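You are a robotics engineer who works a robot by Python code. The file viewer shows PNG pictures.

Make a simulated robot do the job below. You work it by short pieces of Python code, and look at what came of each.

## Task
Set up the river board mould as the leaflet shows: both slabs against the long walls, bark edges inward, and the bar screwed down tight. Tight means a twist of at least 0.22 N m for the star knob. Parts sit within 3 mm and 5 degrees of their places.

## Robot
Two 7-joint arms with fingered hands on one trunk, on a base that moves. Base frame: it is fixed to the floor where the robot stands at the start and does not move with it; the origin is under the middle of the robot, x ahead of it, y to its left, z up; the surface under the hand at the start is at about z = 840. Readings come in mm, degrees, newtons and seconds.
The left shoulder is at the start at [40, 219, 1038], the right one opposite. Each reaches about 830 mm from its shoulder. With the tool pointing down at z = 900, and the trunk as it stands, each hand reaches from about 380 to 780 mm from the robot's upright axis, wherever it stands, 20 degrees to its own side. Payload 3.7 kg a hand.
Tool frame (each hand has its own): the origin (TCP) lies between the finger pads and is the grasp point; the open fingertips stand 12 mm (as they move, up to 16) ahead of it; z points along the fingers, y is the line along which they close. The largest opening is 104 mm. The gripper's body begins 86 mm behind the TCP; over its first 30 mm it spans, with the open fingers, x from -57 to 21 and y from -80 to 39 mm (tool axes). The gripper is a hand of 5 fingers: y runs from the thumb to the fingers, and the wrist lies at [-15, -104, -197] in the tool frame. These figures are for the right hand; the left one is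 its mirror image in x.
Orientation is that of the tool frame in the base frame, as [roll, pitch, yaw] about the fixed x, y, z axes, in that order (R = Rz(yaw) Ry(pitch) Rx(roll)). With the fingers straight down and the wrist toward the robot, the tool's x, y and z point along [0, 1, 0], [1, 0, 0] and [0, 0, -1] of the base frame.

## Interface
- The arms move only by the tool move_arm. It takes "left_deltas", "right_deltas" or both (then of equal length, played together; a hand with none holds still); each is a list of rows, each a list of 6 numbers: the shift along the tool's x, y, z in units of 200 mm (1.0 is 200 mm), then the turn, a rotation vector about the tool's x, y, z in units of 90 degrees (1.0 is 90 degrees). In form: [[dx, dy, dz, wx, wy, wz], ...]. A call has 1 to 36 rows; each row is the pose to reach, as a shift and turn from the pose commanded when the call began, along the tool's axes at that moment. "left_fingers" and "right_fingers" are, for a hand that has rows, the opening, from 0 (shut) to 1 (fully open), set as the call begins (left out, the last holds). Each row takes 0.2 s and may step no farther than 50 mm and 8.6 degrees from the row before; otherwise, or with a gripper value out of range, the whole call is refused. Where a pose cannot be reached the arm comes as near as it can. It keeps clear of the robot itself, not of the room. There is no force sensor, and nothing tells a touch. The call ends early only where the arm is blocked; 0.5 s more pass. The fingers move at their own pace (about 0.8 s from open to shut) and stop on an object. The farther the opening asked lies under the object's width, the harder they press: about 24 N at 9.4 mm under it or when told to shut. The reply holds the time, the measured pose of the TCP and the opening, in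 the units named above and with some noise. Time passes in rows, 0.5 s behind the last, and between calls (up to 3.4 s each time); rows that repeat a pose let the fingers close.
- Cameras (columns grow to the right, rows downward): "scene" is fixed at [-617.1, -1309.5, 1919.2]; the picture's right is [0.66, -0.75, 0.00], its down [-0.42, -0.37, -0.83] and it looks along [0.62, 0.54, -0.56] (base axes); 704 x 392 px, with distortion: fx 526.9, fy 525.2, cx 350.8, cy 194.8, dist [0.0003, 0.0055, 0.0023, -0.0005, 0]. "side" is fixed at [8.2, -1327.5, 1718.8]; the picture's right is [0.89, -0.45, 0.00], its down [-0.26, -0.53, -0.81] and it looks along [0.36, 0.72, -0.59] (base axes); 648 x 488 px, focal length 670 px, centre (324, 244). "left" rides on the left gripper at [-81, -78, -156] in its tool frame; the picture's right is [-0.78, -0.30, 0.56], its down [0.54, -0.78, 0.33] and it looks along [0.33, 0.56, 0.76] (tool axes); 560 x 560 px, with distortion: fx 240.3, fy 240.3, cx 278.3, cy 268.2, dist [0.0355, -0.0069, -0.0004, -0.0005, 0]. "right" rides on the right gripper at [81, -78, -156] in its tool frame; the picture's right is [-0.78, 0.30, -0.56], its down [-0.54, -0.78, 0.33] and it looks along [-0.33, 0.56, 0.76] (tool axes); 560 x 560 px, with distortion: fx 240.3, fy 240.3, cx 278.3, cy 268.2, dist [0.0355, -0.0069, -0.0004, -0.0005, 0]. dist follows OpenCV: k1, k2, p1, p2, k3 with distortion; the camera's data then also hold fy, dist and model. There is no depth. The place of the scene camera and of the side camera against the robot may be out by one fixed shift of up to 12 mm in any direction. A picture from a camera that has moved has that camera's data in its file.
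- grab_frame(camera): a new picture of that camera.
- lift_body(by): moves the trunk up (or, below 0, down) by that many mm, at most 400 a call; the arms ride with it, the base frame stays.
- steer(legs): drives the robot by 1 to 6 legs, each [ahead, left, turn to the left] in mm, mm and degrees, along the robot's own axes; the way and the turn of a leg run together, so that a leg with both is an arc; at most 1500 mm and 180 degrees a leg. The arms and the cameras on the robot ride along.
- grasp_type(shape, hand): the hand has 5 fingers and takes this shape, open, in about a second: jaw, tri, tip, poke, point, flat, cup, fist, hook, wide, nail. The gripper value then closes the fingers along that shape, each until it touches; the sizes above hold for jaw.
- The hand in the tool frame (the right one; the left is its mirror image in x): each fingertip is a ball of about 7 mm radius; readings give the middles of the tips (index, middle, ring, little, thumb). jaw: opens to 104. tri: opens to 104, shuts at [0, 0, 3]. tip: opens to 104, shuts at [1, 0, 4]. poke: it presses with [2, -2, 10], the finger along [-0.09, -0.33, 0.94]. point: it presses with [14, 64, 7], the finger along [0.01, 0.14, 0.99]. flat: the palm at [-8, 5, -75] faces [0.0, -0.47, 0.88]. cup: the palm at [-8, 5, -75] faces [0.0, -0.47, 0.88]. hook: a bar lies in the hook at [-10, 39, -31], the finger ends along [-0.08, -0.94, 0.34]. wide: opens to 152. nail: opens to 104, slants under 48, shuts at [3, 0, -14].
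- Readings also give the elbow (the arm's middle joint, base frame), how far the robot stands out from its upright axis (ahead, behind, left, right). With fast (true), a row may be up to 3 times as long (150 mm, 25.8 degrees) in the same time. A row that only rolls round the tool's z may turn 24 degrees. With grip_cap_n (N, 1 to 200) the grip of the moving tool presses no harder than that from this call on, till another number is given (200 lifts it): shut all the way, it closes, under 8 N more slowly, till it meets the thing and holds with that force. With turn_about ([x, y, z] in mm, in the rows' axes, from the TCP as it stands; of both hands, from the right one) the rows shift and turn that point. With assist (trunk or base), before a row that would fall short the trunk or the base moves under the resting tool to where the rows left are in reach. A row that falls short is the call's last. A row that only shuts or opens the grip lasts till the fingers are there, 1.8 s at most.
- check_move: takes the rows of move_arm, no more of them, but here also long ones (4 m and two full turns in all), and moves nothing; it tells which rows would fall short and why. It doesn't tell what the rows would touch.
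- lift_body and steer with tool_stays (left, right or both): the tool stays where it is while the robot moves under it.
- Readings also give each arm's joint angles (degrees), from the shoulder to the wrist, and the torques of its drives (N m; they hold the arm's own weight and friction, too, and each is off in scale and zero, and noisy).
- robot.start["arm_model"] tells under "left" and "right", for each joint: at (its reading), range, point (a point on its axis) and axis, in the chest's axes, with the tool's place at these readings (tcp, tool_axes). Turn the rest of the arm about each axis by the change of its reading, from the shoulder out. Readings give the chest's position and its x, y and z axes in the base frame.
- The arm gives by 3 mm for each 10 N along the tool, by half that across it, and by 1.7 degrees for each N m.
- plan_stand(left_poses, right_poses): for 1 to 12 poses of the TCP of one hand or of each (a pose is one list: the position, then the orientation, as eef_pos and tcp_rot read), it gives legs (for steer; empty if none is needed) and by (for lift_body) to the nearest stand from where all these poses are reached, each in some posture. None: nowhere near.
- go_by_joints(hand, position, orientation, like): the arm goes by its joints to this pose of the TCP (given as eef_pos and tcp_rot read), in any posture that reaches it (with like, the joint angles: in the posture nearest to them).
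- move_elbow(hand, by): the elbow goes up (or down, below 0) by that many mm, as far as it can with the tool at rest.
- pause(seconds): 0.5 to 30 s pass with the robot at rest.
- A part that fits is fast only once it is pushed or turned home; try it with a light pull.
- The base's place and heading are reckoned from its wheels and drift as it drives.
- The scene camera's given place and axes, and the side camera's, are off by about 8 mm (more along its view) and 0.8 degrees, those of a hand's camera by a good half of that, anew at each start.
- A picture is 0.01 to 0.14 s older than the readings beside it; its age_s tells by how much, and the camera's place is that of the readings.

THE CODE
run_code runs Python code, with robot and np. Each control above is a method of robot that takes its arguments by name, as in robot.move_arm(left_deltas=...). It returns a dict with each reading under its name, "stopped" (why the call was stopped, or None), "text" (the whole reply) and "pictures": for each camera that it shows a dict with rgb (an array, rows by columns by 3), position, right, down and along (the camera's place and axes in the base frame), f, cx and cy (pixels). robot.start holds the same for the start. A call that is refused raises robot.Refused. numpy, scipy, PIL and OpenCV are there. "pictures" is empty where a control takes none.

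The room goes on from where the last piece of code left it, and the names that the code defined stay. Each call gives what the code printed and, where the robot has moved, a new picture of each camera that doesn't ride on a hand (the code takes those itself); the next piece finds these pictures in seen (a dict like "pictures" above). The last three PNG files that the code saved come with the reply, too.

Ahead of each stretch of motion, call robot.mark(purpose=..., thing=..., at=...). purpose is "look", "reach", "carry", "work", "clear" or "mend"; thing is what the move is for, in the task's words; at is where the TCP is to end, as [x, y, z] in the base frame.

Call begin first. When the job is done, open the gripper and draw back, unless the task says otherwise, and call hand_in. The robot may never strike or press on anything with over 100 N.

Request:
begin()

```text
The code runs in /workdir/runs/start0.
time_s: 0.0
left_eef_pos: [424.2, -47.1, 1206.1]
left_tcp_rot: [-179.9, -0.1, 90.1]
left_opening: 103.6
left_shape: jaw
left_fingertips: [[-6.1, 58.0, 3.0], [12.0, 58.6, 4.1], [28.1, 60.3, -0.2], [43.2, 56.8, -19.1], [0.1, -59.1, 2.5]]
left_joint angles: [125.9, 0.9, -62.6, 70.0, 78.9, -115.2, 66.5]
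left_joint torques: [14.76, 3.85, 5.01, -2.65, -0.64, 0.22, 0.06]
left_elbow: [291.9, 206.6, 1234.9]
right_eef_pos: [322.8, -355.5, 1193.8]
right_tcp_rot: [180.0, -0.1, 90.0]
right_opening: 103.5
right_shape: jaw
right_fingertips: [[6.3, 58.0, 2.7], [-10.9, 59.2, 3.9], [-27.6, 59.4, 0.9], [-43.3, 57.1, -19.0], [-0.4, -58.8, 2.1]]
right_joint angles: [17.5, 125.5, 27.8, 99.9, 123.4, -88.1, 23.9]
right_joint torques: [2.8, 9.48, 4.48, -3.5, -0.26, 0.68, -0.07]
right_elbow: [-0.7, -471.8, 1227.1]
trunk travel left (down, up): [-275.0, 196.0]
robot x, y, heading: [-0.2, -0.9, -0.0]
stands out: [499.0, 410.0, 281.0, 551.0]
chest position: [0.2, -1.5, 1036.7]
chest axes: [[1.0, 0.0, -0.0003], [0.0, 1.0, 0.0019], [0.0003, -0.0019, 1.0]]
at 0 s; pictures: scene, side
```

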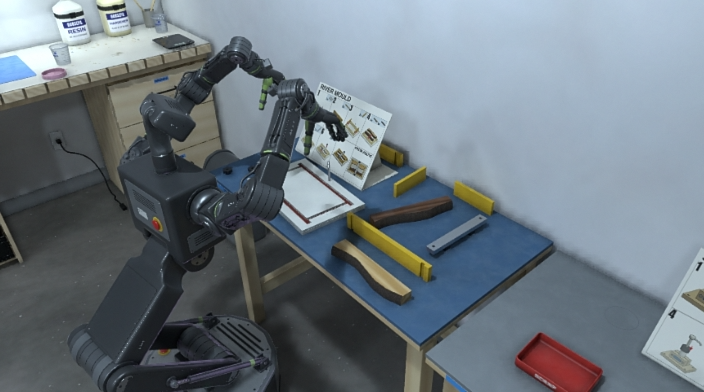

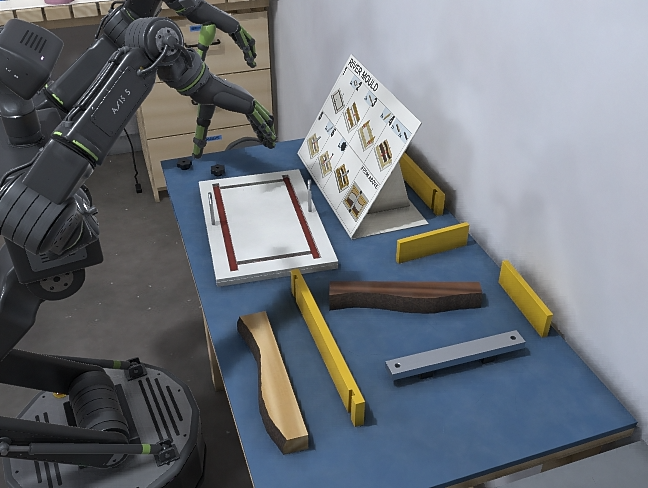

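```python
from PIL import Image
import cv2, json
print(robot.start.keys())
print({k:v for k,v in robot.start.items() if k not in('pictures','text')})
P={}
for c in ['scene','side','left','right']:
    r=robot.grab_frame(camera=c)
    print(r.keys())
    P[c]=r['pictures'][c]
    print(c,{k:v for k,v in P[c].items() if k!='rgb'})
def save(img,name,s=1,box=None):
    if isinstance(img,dict): img=img['rgb']
    im=Image.fromarray(np.asarray(img).astype(np.uint8))
    if box: im=im.crop(box)
    if s!=1: im=im.resize((int(im.width*s),int(im.height*s)),Image.LANCZOS)
    im.save(name)
save(P['left'],'l.png',2);save(P['right'],'r.png',2);save(P['side'],'s.png',5,(280,40,450,250))
```

```text
dict_keys(['stopped', 'text', 'time_s', 'left_eef_pos', 'left_tcp_rot', 'left_opening', 'left_shape', 'left_fingertips', 'left_joint angles', 'left_joint torques', 'left_elbow', 'right_eef_pos', 'right_tcp_rot', 'right_opening', 'right_shape', 'right_fingertips', 'right_joint angles', 'right_joint torques', 'right_elbow', 'trunk travel left (down, up)', 'robot x, y, heading', 'stands out', 'chest position', 'chest axes', 'pictures', 'arm_model'])
{'stopped': None, 'time_s': 0.0, 'left_eef_pos': [424.2, -47.1, 1206.1], 'left_tcp_rot': [-179.9, -0.1, 90.1], 'left_opening': 103.6, 'left_shape': 'jaw', 'left_fingertips': [[-6.1, 58.0, 3.0], [12.0, 58.6, 4.1], [28.1, 60.3, -0.2], [43.2, 56.8, -19.1], [0.1, -59.1, 2.5]], 'left_joint angles': [125.9, 0.9, -62.6, 70.0, 78.9, -115.2, 66.5], 'left_joint torques': [14.76, 3.85, 5.01, -2.65, -0.64, 0.22, 0.06], 'left_elbow': [291.9, 206.6, 1234.9], 'right_eef_pos': [322.8, -355.5, 1193.8], 'right_tcp_rot': [180.0, -0.1, 90.0], 'right_opening': 103.5, 'right_shape': 'jaw', 'right_fingertips': [[6.3, 58.0, 2.7], [-10.9, 59.2, 3.9], [-27.6, 59.4, 0.9],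 [-43.3, 57.1, -19.0], [-0.4, -58.8, 2.1]], 'right_joint angles': [17.5, 125.5, 27.8, 99.9, 123.4, -88.1, 23.9], 'right_joint torques': [2.8, 9.48, 4.48, -3.5, -0.26, 0.68, -0.07], 'right_elbow': [-0.7, -471.8, 1227.1], 'trunk travel left (down, up)': [-275.0, 196.0], 'robot x, y, heading': [-0.2, -0.9, -0.0], 'stands out': [499.0, 410.0, 281.0, 551.0], 'chest position': [0.2, -1.5, 1036.7], 'chest axes': [[1.0, 0.0, -0.0003], [0.0, 1.0, 0.0019], [0.0003, -0.0019, 1.0]], 'arm_model': {'left': {'at': [125.89, 0.91, -62.59, 70.03, 78.89, -115.19, 66.47], 'range': [[-66.0, 170.0], [-23.0, 147.0], [-147.0, 147.0], [2.0, 144.0], [-164.0, 164.0], [-115.0, 115.0], [-172.0, 172.0]], 'point': [[39.7, 152.6, 0.3], [39.7, 221.1, 0.2], [116.7, 222.7, 56.0], [291.4, 208.8, 193.8], [311.5, 137.6, 254.7], [318.2, -27.2, 366.2], [351.3, -27.3, 322.3]], 'axis': [[0.0, -1.0, 0.0019], [-0.5865, 0.0016, 0.81], [-0.8099, -0.017, -0.5864], [0.5265, -0.4617, -0.7139], [-0.0336, 0.8278, -0.5601], [-0.7321, -0.4019, -0.5501], [-0.6014, 0.002, 0.7989]], 'slides': [False, False, False, False, False, False, False], 'tcp': [422.6, -42.8, 169.0], 'tool_axes': [[-0.0012, 1.0, -0.0034], [1.0, 0.0012, -0.0005], [-0.0005, -0.0034, -1.0]]}, 'right': {'at': [17.45, 125.53, 27.76, 99.87, 123.37, -88.08, 23.93], 'range': [[-66.0, 170.0], [-23.0, 147.0], [-147.0, 147.0], [2.0, 144.0], [-164.0, 164.0], [-115.0, 115.0], [-172.0, 172.0]], 'point': [[39.7, -148.6, 0.9], [39.7, -217.2, 1.0], [23.1, -294.5, 53.9], [-1.1, -469.5, 189.9], [68.2, -446.5, 251.9], [217.4, -365.4, 355.9], [250.6, -365.5, 311.9]], 'axis': [[0.0, -1.0, 0.0019], [-0.9539, -0.0006, -0.3002], [-0.1745, -0.8127, 0.5559], [-0.6604, 0.5153, 0.5462], [0.7494, 0.4071, 0.5221], [0.3242, -0.9132, 0.2467], [0.602, -0.002, -0.7985]], 'slides': [False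, False, False, False, False, False, False], 'tcp': [321.9, -350.9, 158.6], 'tool_axes': [[-0.0004, 1.0, -0.0028], [1.0, 0.0004, 0.0002], [0.0002, -0.0028, -1.0]]}}}
dict_keys(['stopped', 'text', 'taken', 'pictures'])
scene {'position': array([ -617.1, -1309.5,  1919.2]), 'right': array([ 0.6596, -0.7517,  0.    ]), 'down': array([-0.4239, -0.372 , -0.8258]), 'along': array([ 0.6207,  0.5447, -0.564 ]), 'f': 526.9, 'cx': 350.8, 'cy': 194.8, 'fy': 525.2, 'dist': array([ 0.0003,  0.0055,  0.0023, -0.0005,  0.    ]), 'model': 'radial', 'age_s': 0.067}
dict_keys(['stopped', 'text', 'taken', 'pictures'])
side {'position': array([    8.2, -1327.5,  1718.8]), 'right': array([ 0.8946, -0.4468,  0.    ]), 'down': array([-0.2647, -0.53  , -0.8056]), 'along': array([ 0.36  ,  0.7208, -0.5924]), 'f': 670.4, 'cx': 324.0, 'cy': 244.0, 'age_s': 0.047}
dict_keys(['stopped', 'text', 'taken', 'pictures'])
left {'position': array([ 347.2, -129.1, 1362.2]), 'right': array([-0.295 , -0.7762, -0.5572]), 'down': array([-0.7787,  0.5332, -0.3306]), 'along': array([ 0.5537,  0.3363, -0.7617]), 'f': 240.3, 'cx': 278.3, 'cy': 268.2, 'fy': 240.3, 'dist': array([ 0.0355, -0.0069, -0.0004, -0.0005,  0.    ]), 'model': 'radial', 'age_s': 0.037}
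dict_keys(['stopped', 'text', 'taken', 'pictures'])
right {'position': array([ 243.8, -273.5, 1350.5]), 'right': array([ 0.2963, -0.7772,  0.5552]), 'down': array([-0.7771, -0.5341, -0.333 ]), 'along': array([ 0.5553, -0.3328, -0.7622]), 'f': 240.3, 'cx': 278.3, 'cy': 268.2, 'fy': 240.3, 'dist': array([ 0.0355, -0.0069, -0.0004, -0.0005,  0.    ]), 'model': 'radial', 'age_s': 0.033}
at 0 s; pictures: l.png, r.png, s.png
```

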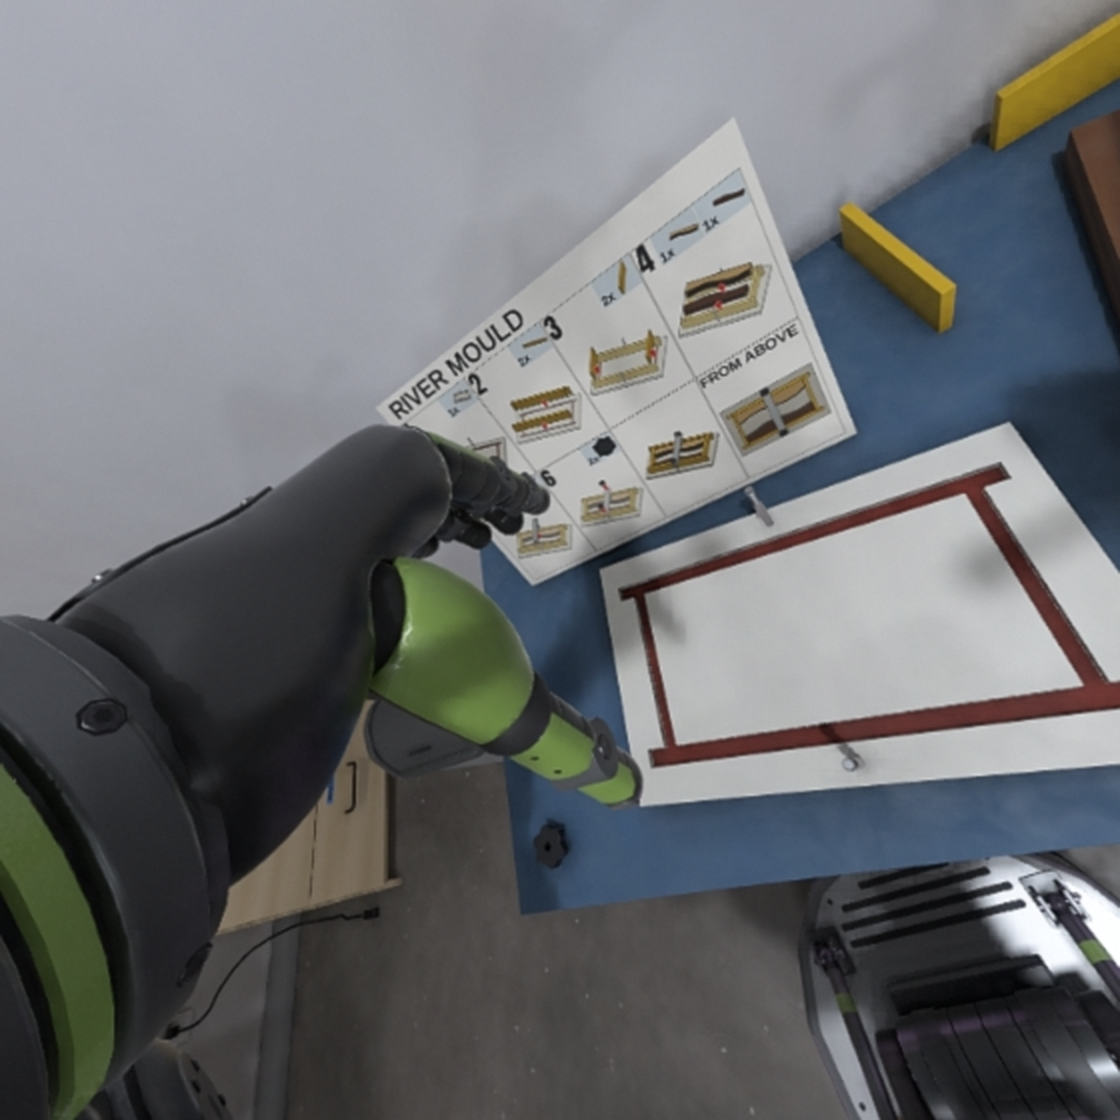

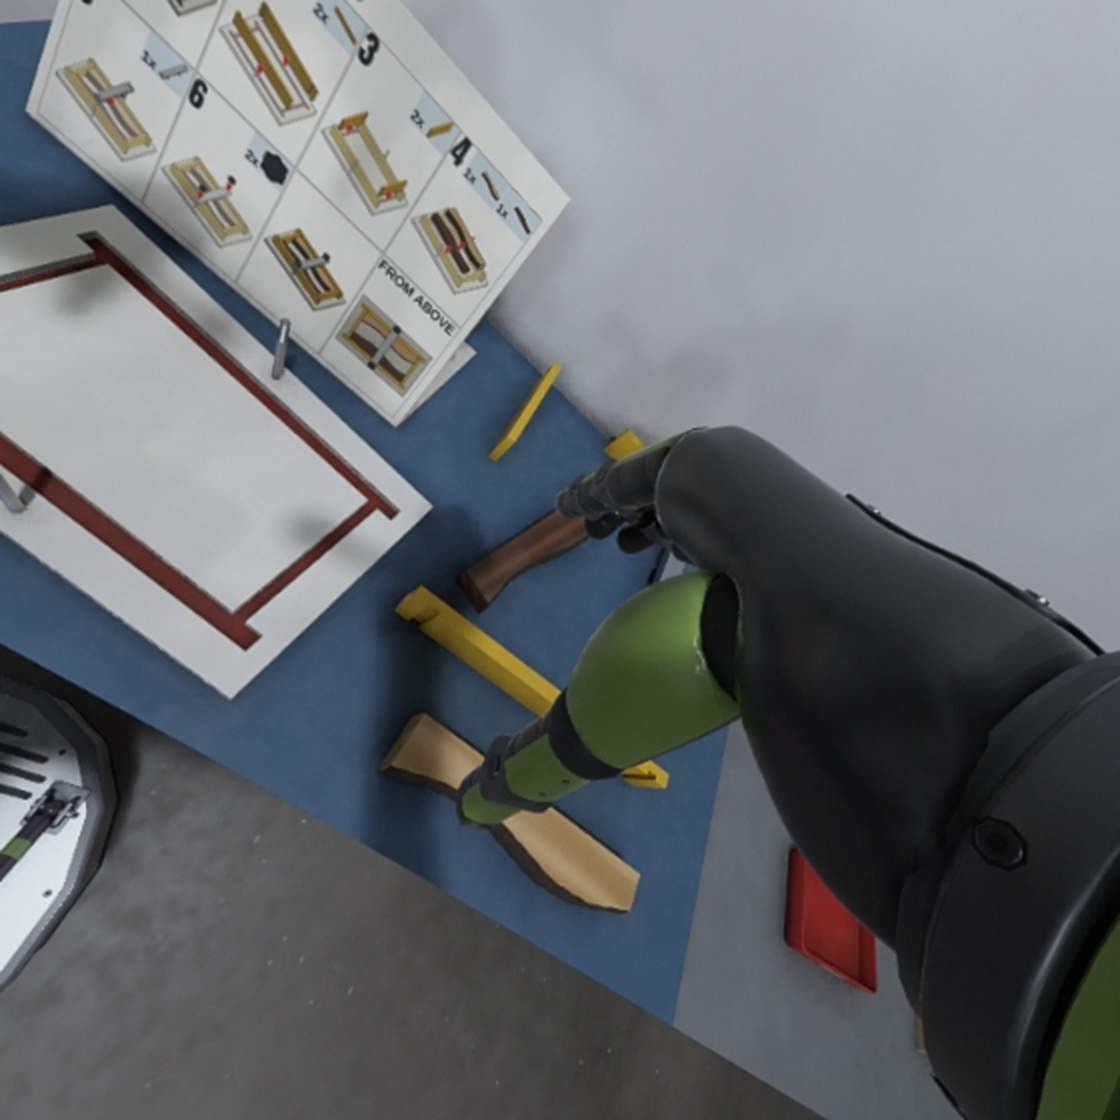

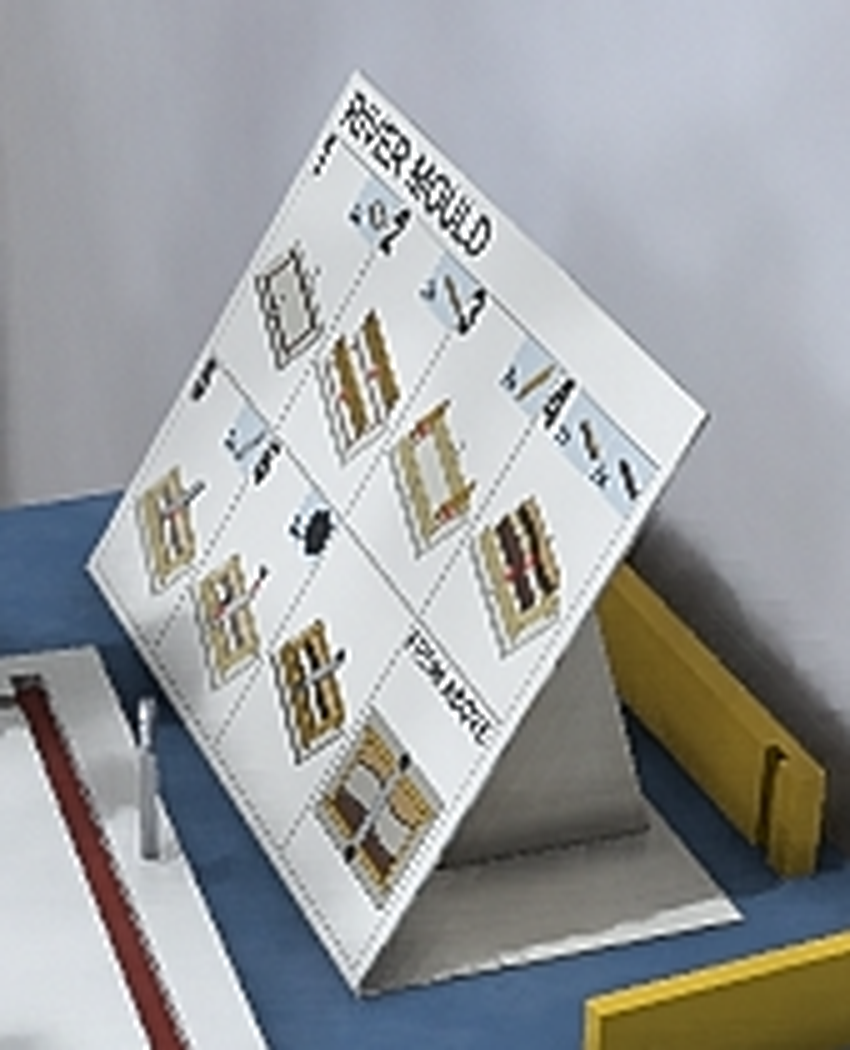

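```python
from scipy.spatial.transform import Rotation as Rot
np.set_printoptions(precision=1,suppress=True,linewidth=160)
def grab(c,n=6):
    ps=[robot.grab_frame(camera=c)['pictures'][c] for i in range(n)]
    p=dict(ps[-1]); p['rgb']=np.mean([q['rgb'].astype(float) for q in ps],0).round().astype(np.uint8)
    for k in ['position','right','down','along']: p[k]=np.mean([np.array(q[k],float) for q in ps],0)
    return p
def KD(p):
    K=np.array([[p['f'],0,p['cx']],[0,p.get('fy',p['f']),p['cy']],[0,0,1.]]); D=np.array(p.get('dist',np.zeros(5)),float)
    return K,D
def RC(p): return np.array([p['right'],p['down'],p['along']],float)
def proj(p,X):
    X=np.atleast_2d(np.array(X,float)); K,D=KD(p)
    c=(X-p['position'])@RC(p).T
    x=c[:,0]/c[:,2];y=c[:,1]/c[:,2];r2=x*x+y*y
    f=1+D[0]*r2+D[1]*r2*r2
    xd=x*f+2*D[2]*x*y+D[3]*(r2+2*x*x); yd=y*f+D[2]*(r2+2*y*y)+2*D[3]*x*y
    return np.stack([K[0,0]*xd+K[0,2],K[1,1]*yd+K[1,2]],1)
def ray(p,uv):
    K,D=KD(p); n=cv2.undistortPoints(np.array(uv,float).reshape(-1,1,2),K,D).reshape(-1,2)
    d=np.c_[n,np.ones(len(n))]@RC(p); return d/np.linalg.norm(d,axis=1)[:,None]
def onz(p,uv,z):
    d=ray(p,uv); t=(z-p['position'][2])/d[:,2]; return p['position']+d*t[:,None]
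def tri(obs):
    A=np.zeros((3,3));b=np.zeros(3);L=[]
    for p,uv in obs:
        d=ray(p,uv)[0];M=np.eye(3)-np.outer(d,d);A+=M;b+=M@p['position'];L.append((M,p['position']))
    X=np.linalg.solve(A,b); return X,[round(float(np.linalg.norm(M@(X-o))),1) for M,o in L]
for c in P: P[c]=grab(c,10)
P0=dict(P)
def rect(p,quad,W,H):
    M=cv2.getPerspectiveTransform(np.float32(quad),np.float32([[0,0],[W,0],[W,H],[0,H]]))
    return cv2.warpPerspective(p['rgb'],M,(W,H),flags=cv2.INTER_LANCZOS4)
save(rect(P['left'],[[188,204],[367,58.5],[428.5,216.5],[266,292.5]],1400,1000),'a.png')
save(rect(P['right'],[[13,55],[199,213],[284.5,99.5],[115,-90]][::-1] if 0 else [[95,-95],[284.5,99.5],[198,213],[13,55]],1400,1000),'b.png')
save(rect(P['side'],[[351.5,53.5],[421.5,123],[351.7,238.7],[297.3,153.6]],1400,1000),'c.png')
```

```text
at 0 s; pictures: a.png, b.png, c.png
```

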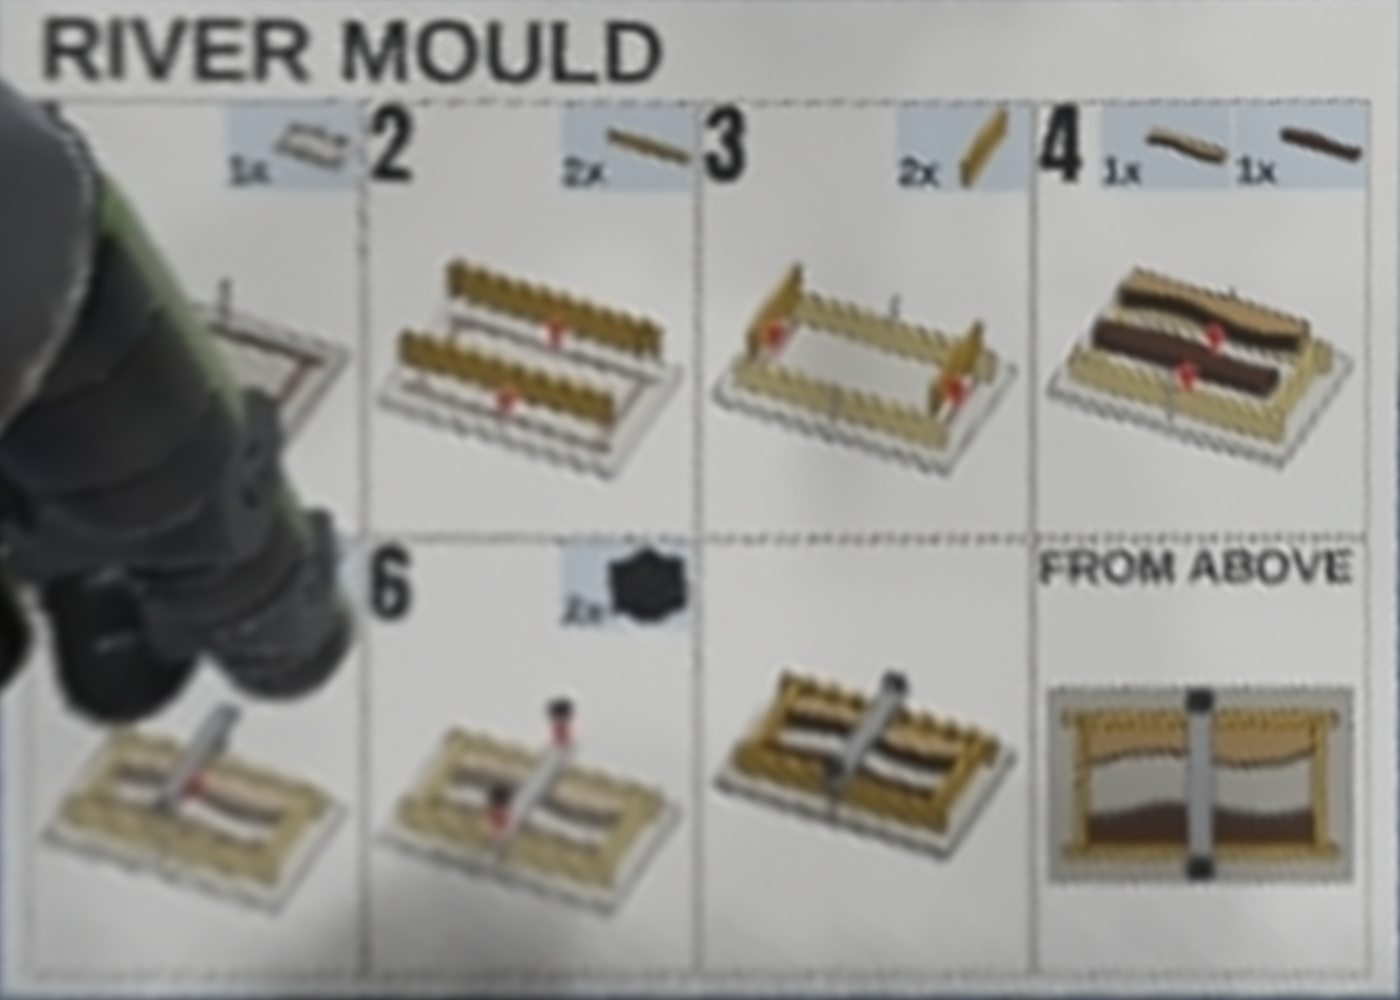

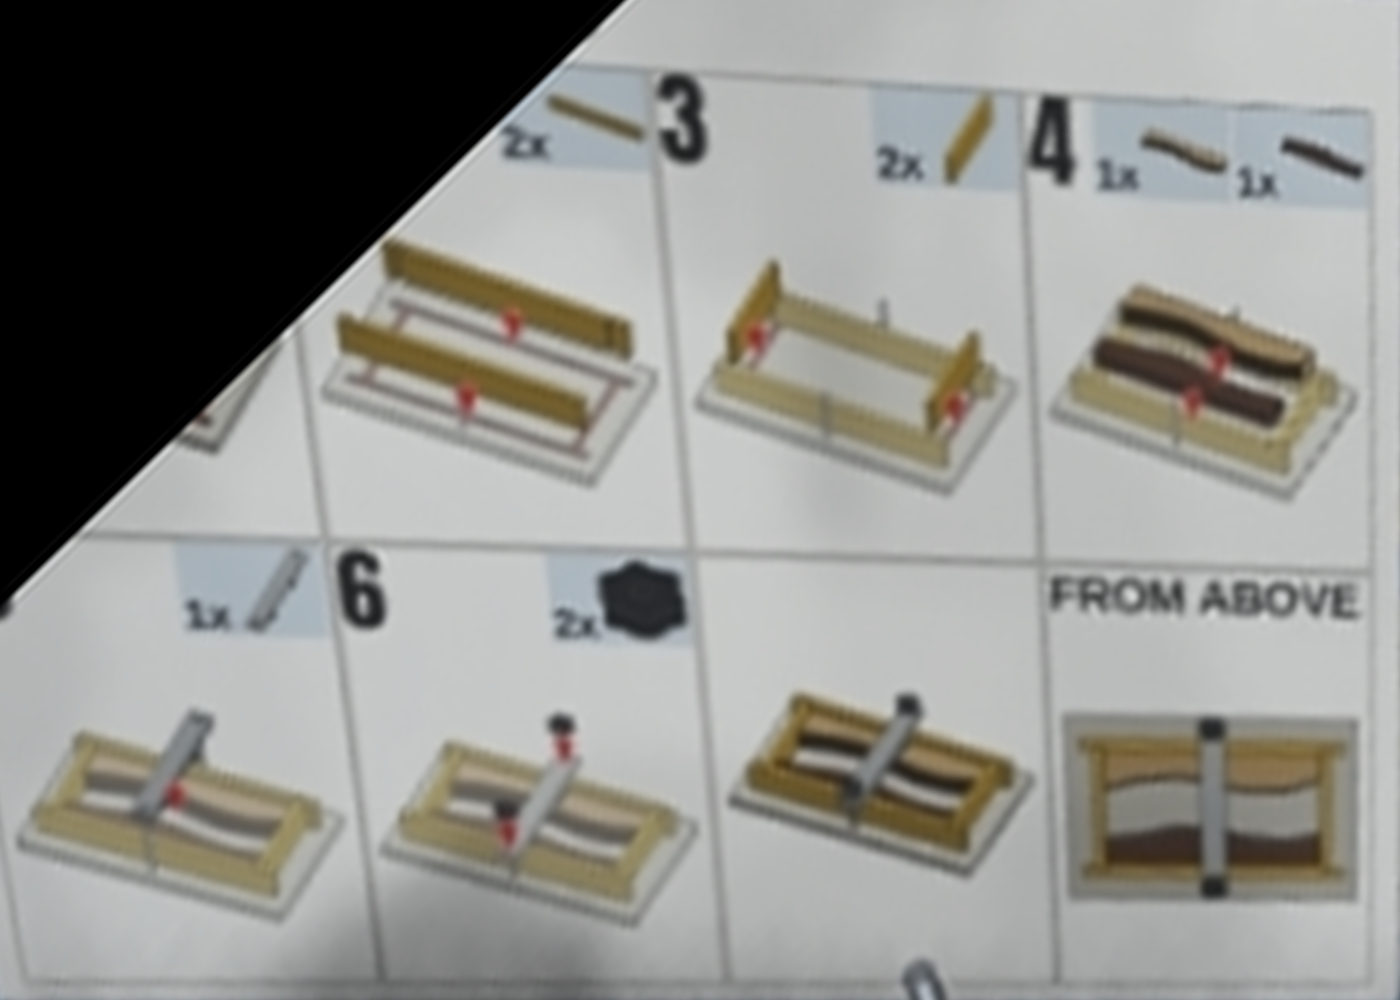

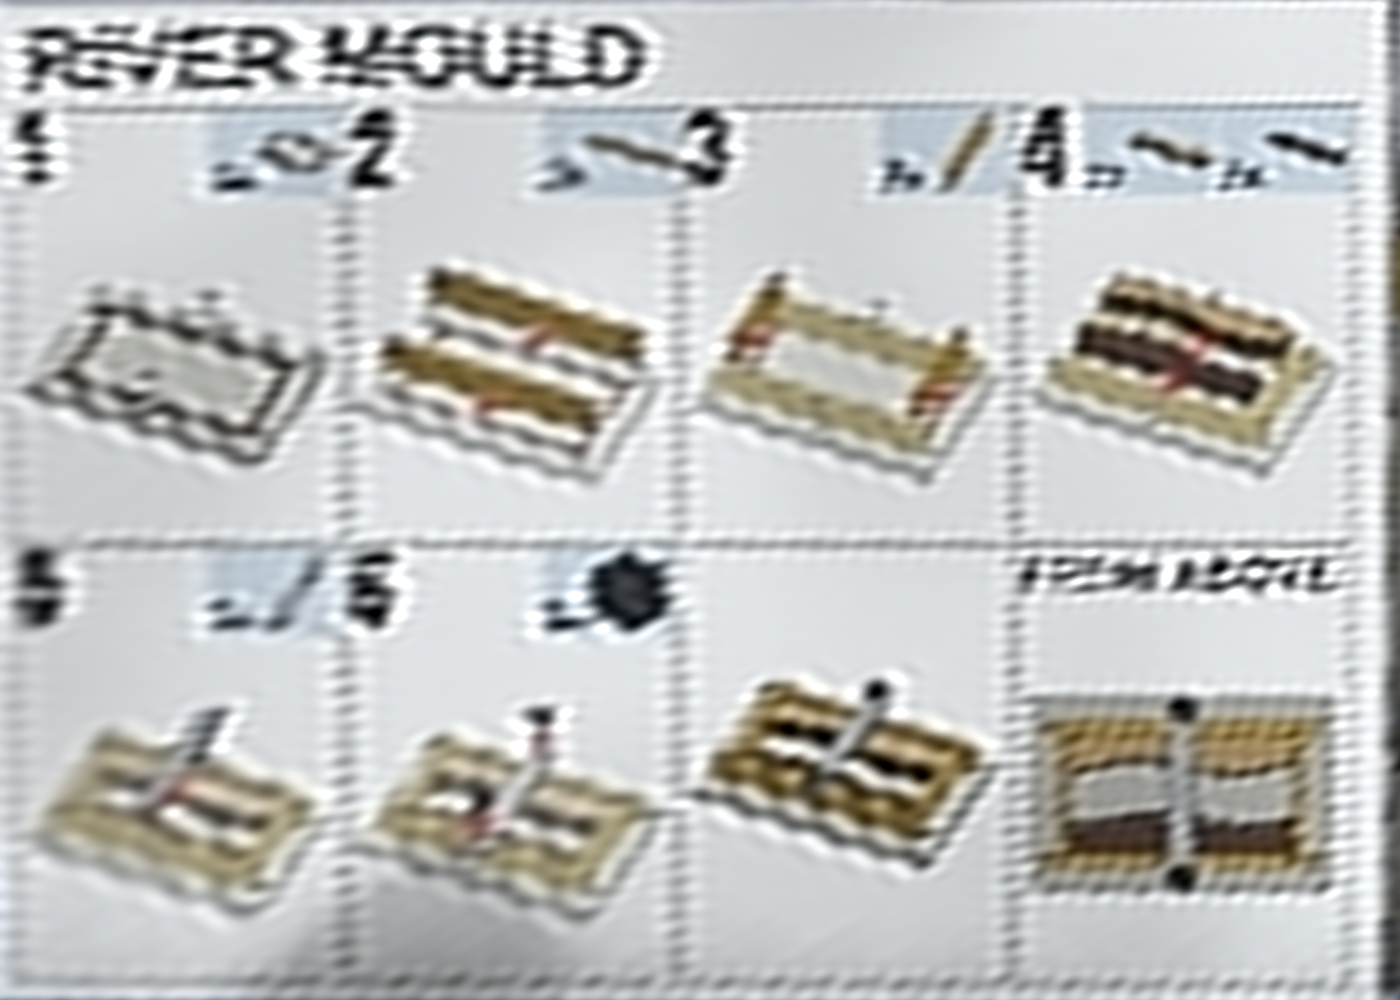

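```python
from PIL import ImageDraw
def zoom(p,box,s,name,pts=None,grid=10,lines=None,gain=1.0,gam=1.0):
    rgb=p['rgb'].astype(float)
    rgb=np.clip(255*(rgb*gain/255)**gam,0,255).astype(np.uint8)
    im=Image.fromarray(rgb).crop(box); im=im.resize((im.width*s,im.height*s),Image.BICUBIC)
    d=ImageDraw.Draw(im)
    T=lambda u,v:((u-box[0]+.5)*s,(v-box[1]+.5)*s)
    if grid:
        for u in range((box[0]//grid+1)*grid,box[2],grid):
            x=T(u,0)[0]; d.line([x,0,x,8],fill=(255,0,0)); d.text((x-8,9),str(u),fill=(255,0,0))
            for v in range((box[1]//grid+1)*grid,box[3],grid):
                x,y=T(u,v); d.ellipse([x-1,y-1,x+1,y+1],fill=(0,255,0))
        for v in range((box[1]//grid+1)*grid,box[3],grid):
            y=T(0,v)[1]; d.line([0,y,8,y],fill=(255,0,0)); d.text((10,y-5),str(v),fill=(255,0,0))
    if pts is not None:
        for u,v in pts:
            x,y=T(u,v); d.line([x-5,y,x+5,y],fill=(255,0,255)); d.line([x,y-5,x,y+5],fill=(255,0,255))
    if lines is not None:
        for L in lines:
            d.line([T(*q) for q in L],fill=(0,255,255),width=1)
    if name: im.save(name)
    return im
zoom(P['side'],(155,140,365,300),6,'a.png')
zoom(P['side'],(220,250,400,470),6,'b.png')
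zoom(P['side'],(370,140,570,400),5,'c.png')
```

```text
at 0 s; pictures: a.png, b.png, c.png
```

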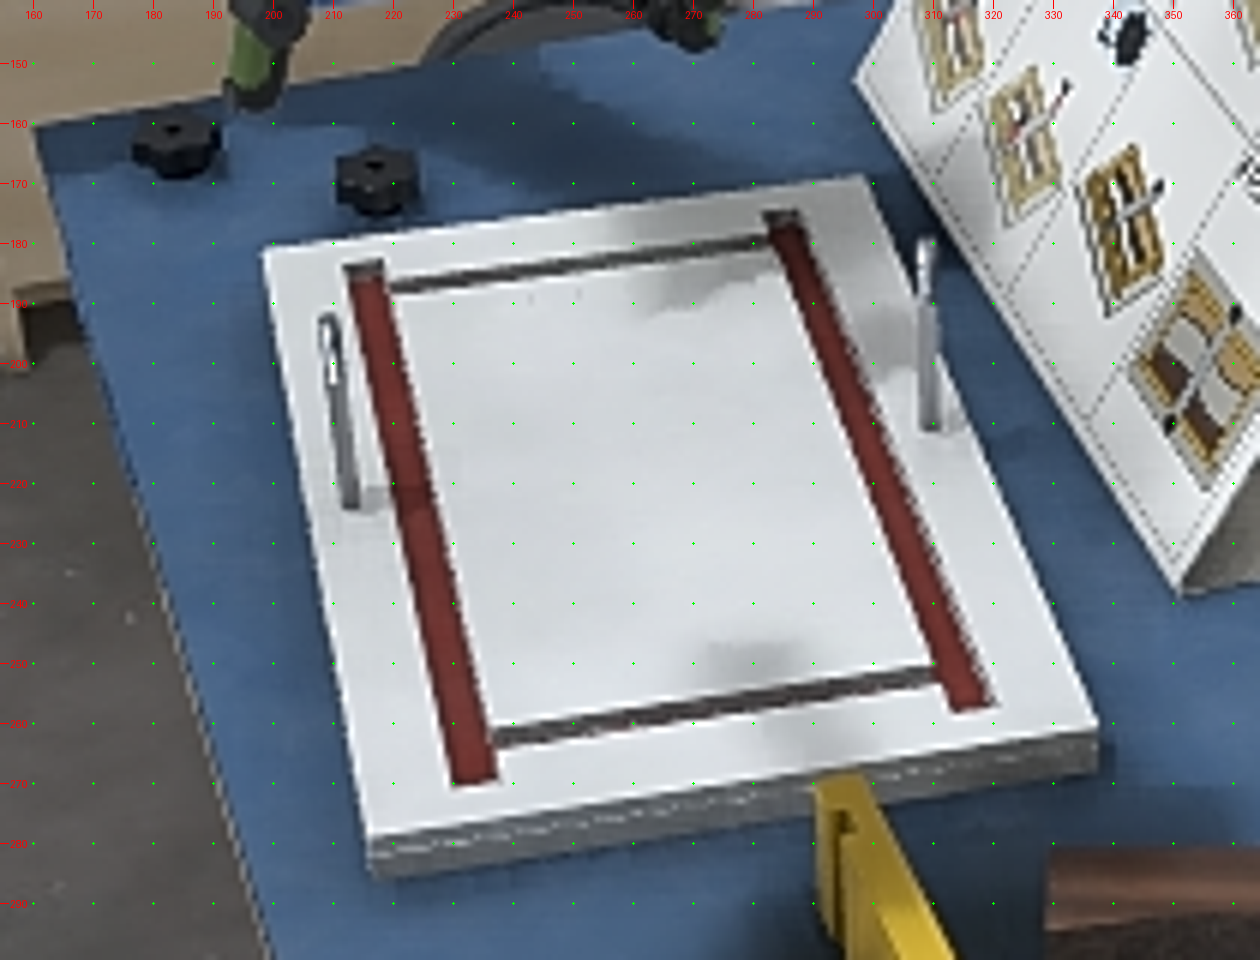

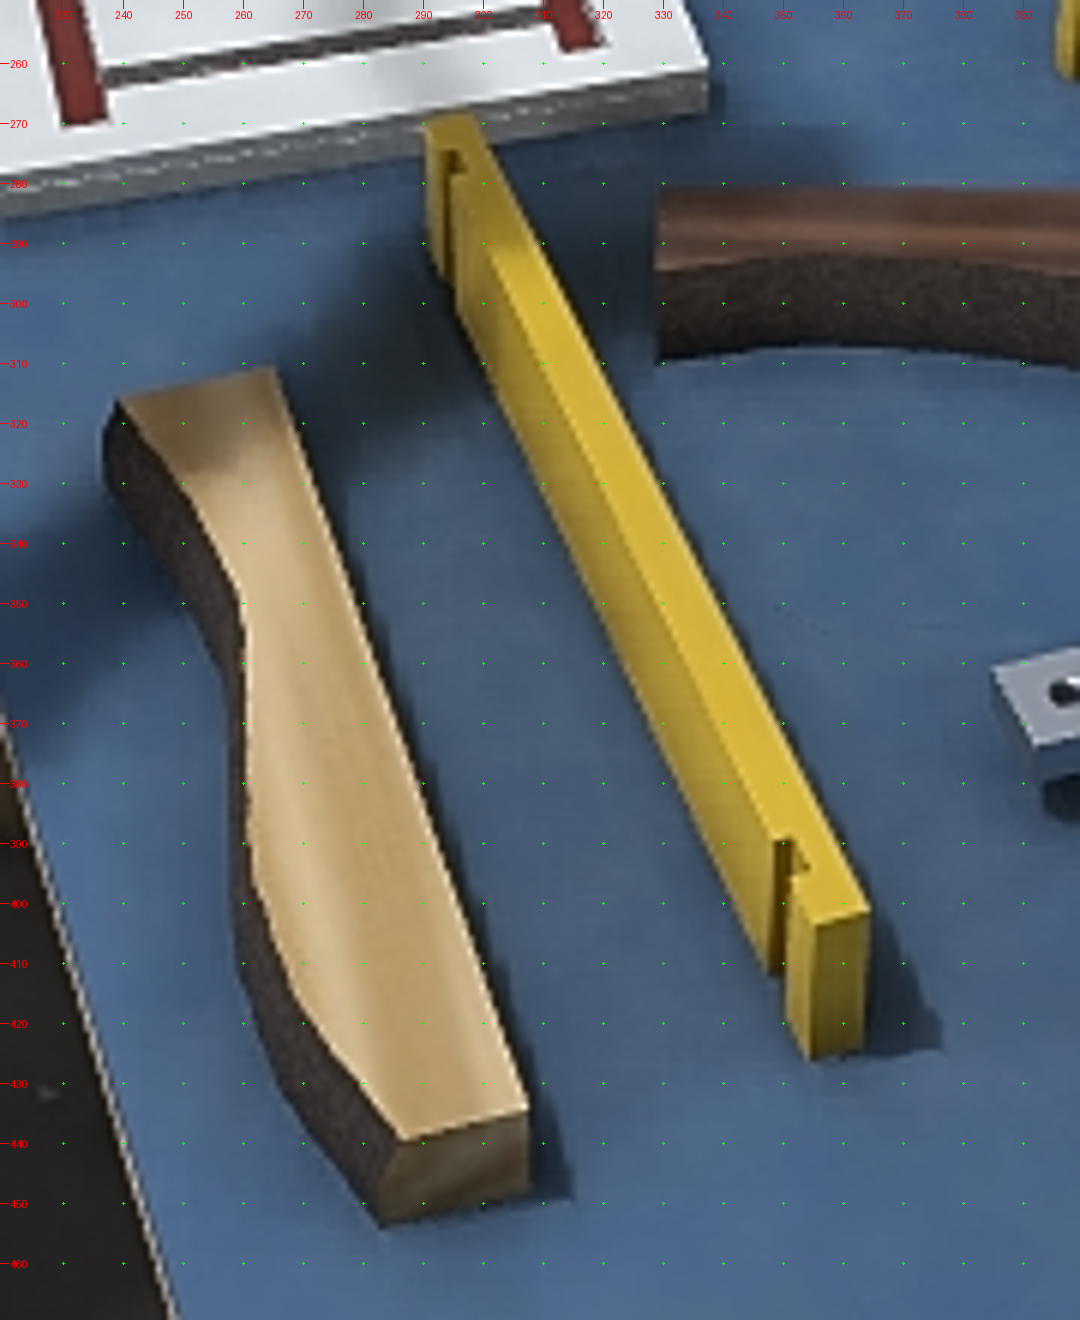

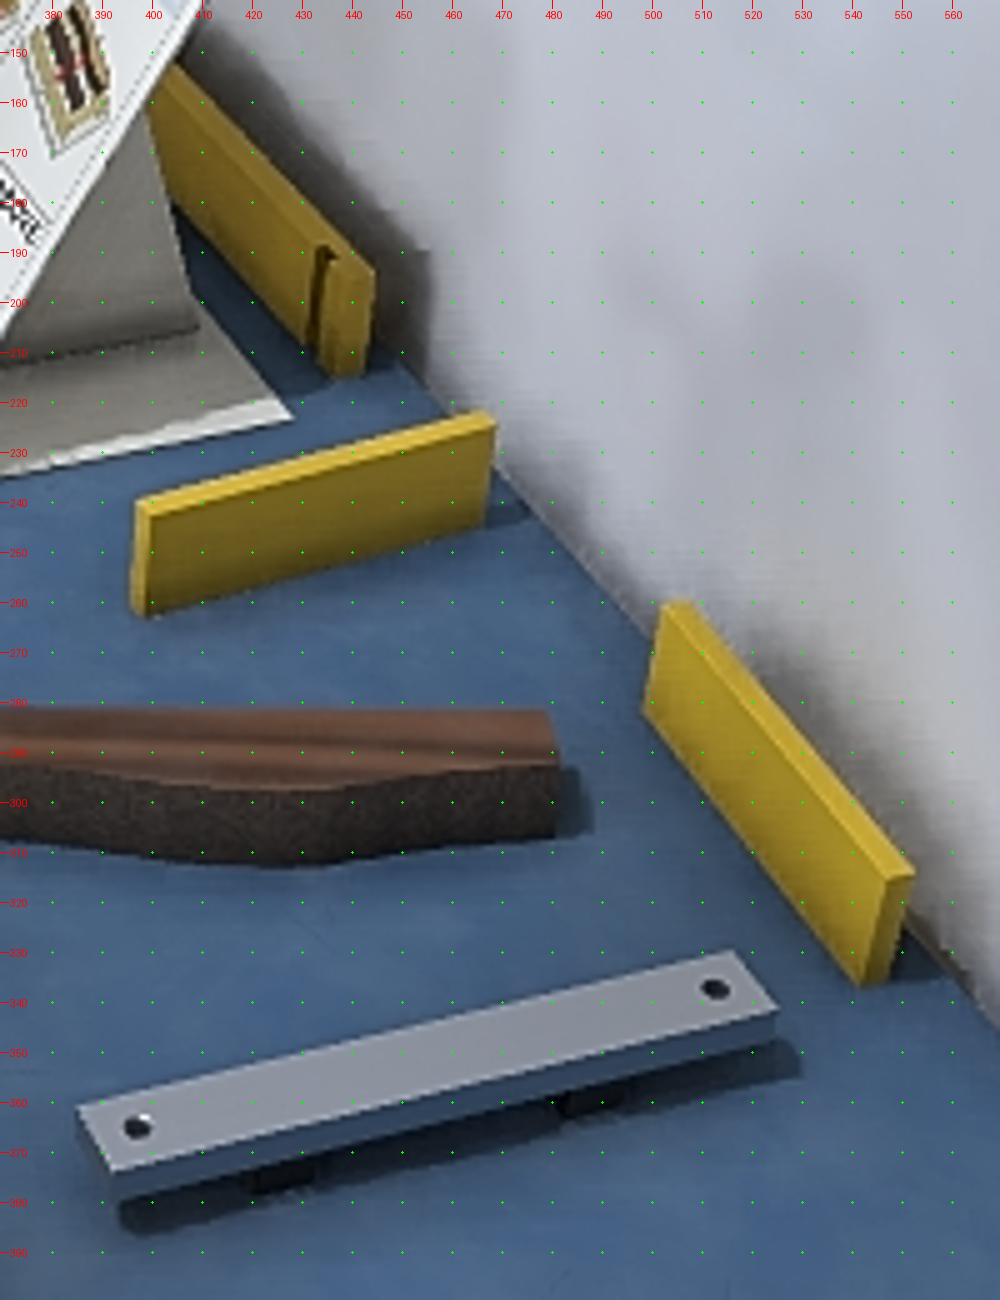

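```python
zoom(P['left'],(255,200,560,440),4,'a.png',gain=1.2)
zoom(P['right'],(0,90,230,360),5,'b.png',gain=1.2)
zoom(P['scene'],(260,120,520,320),5,'c.png',gain=1.2)
```

```text
at 0 s; pictures: a.png, b.png, c.png
```

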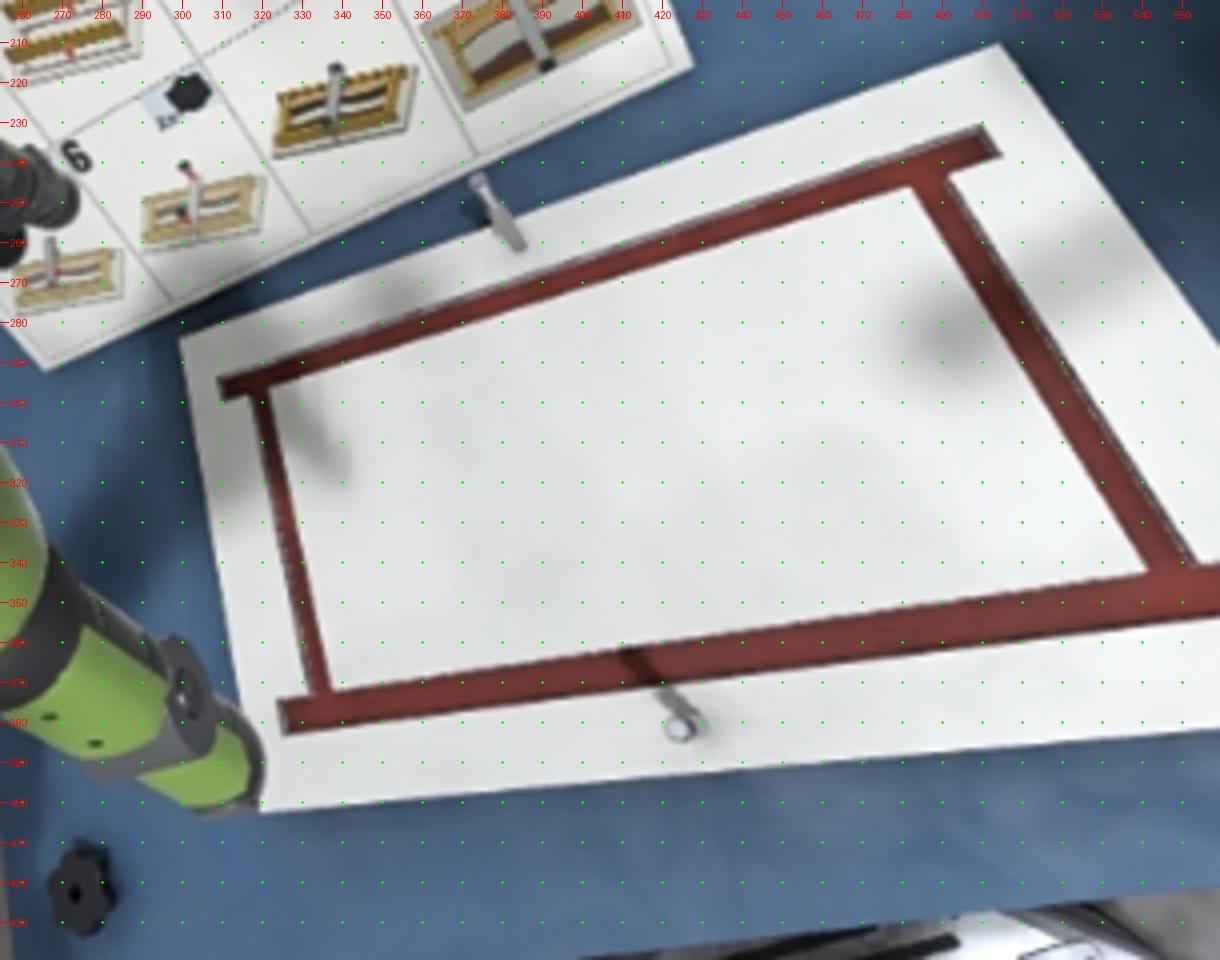

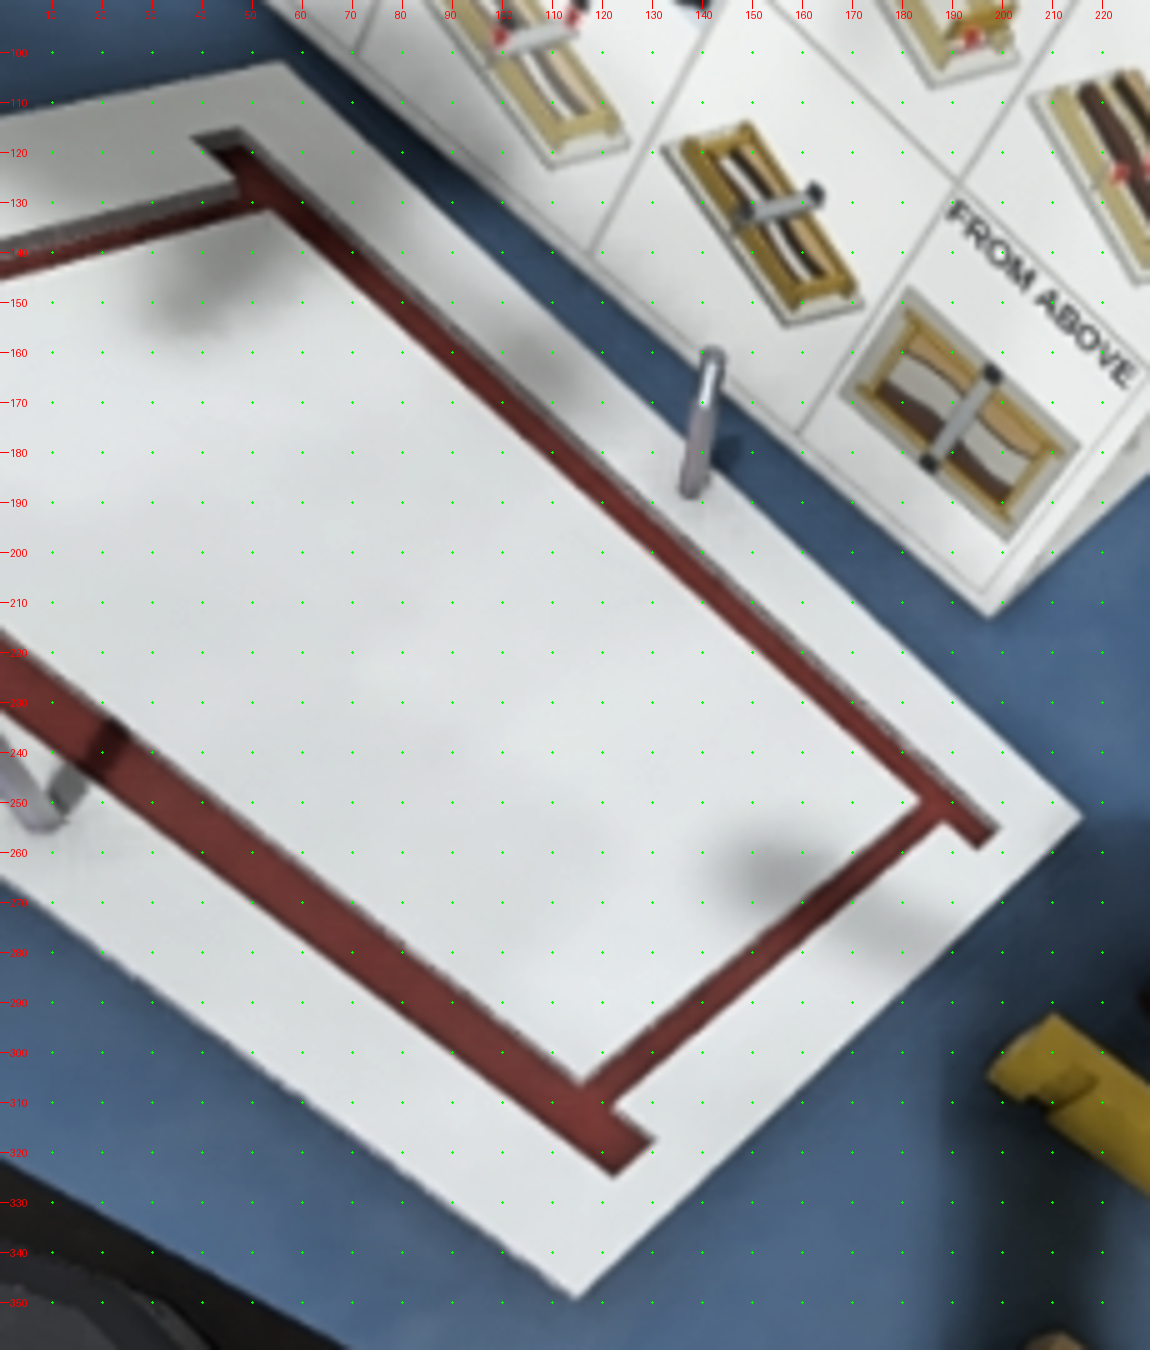

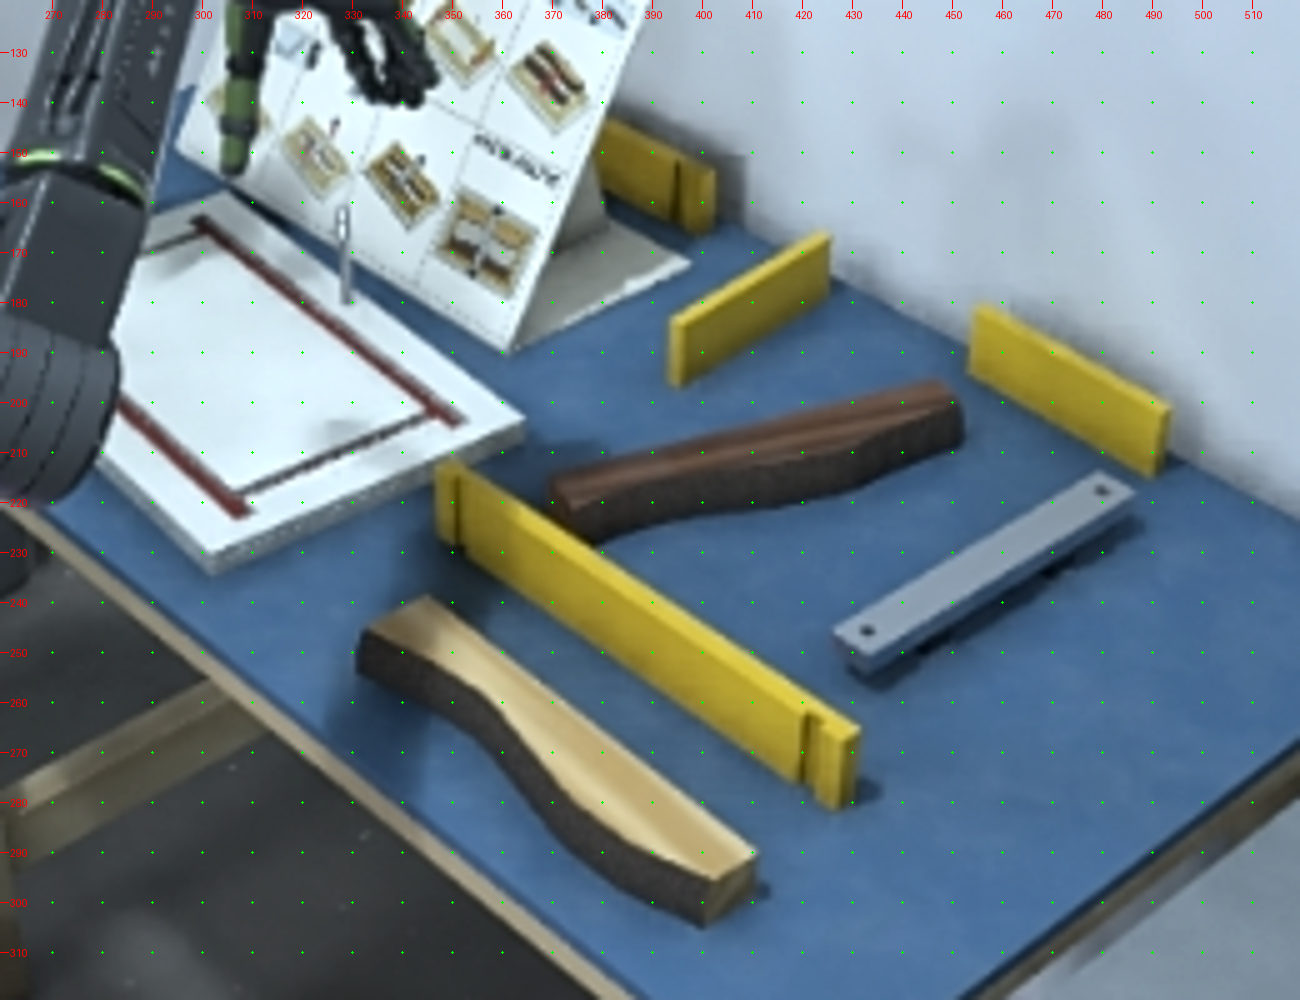

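```python
zoom(P['left'],(400,0,560,180),6,'a.png',gain=1.2)
zoom(P['right'],(180,170,360,470),4,'b.png',gain=1.2)
```

```text
at 0 s; pictures: a.png, b.png
```

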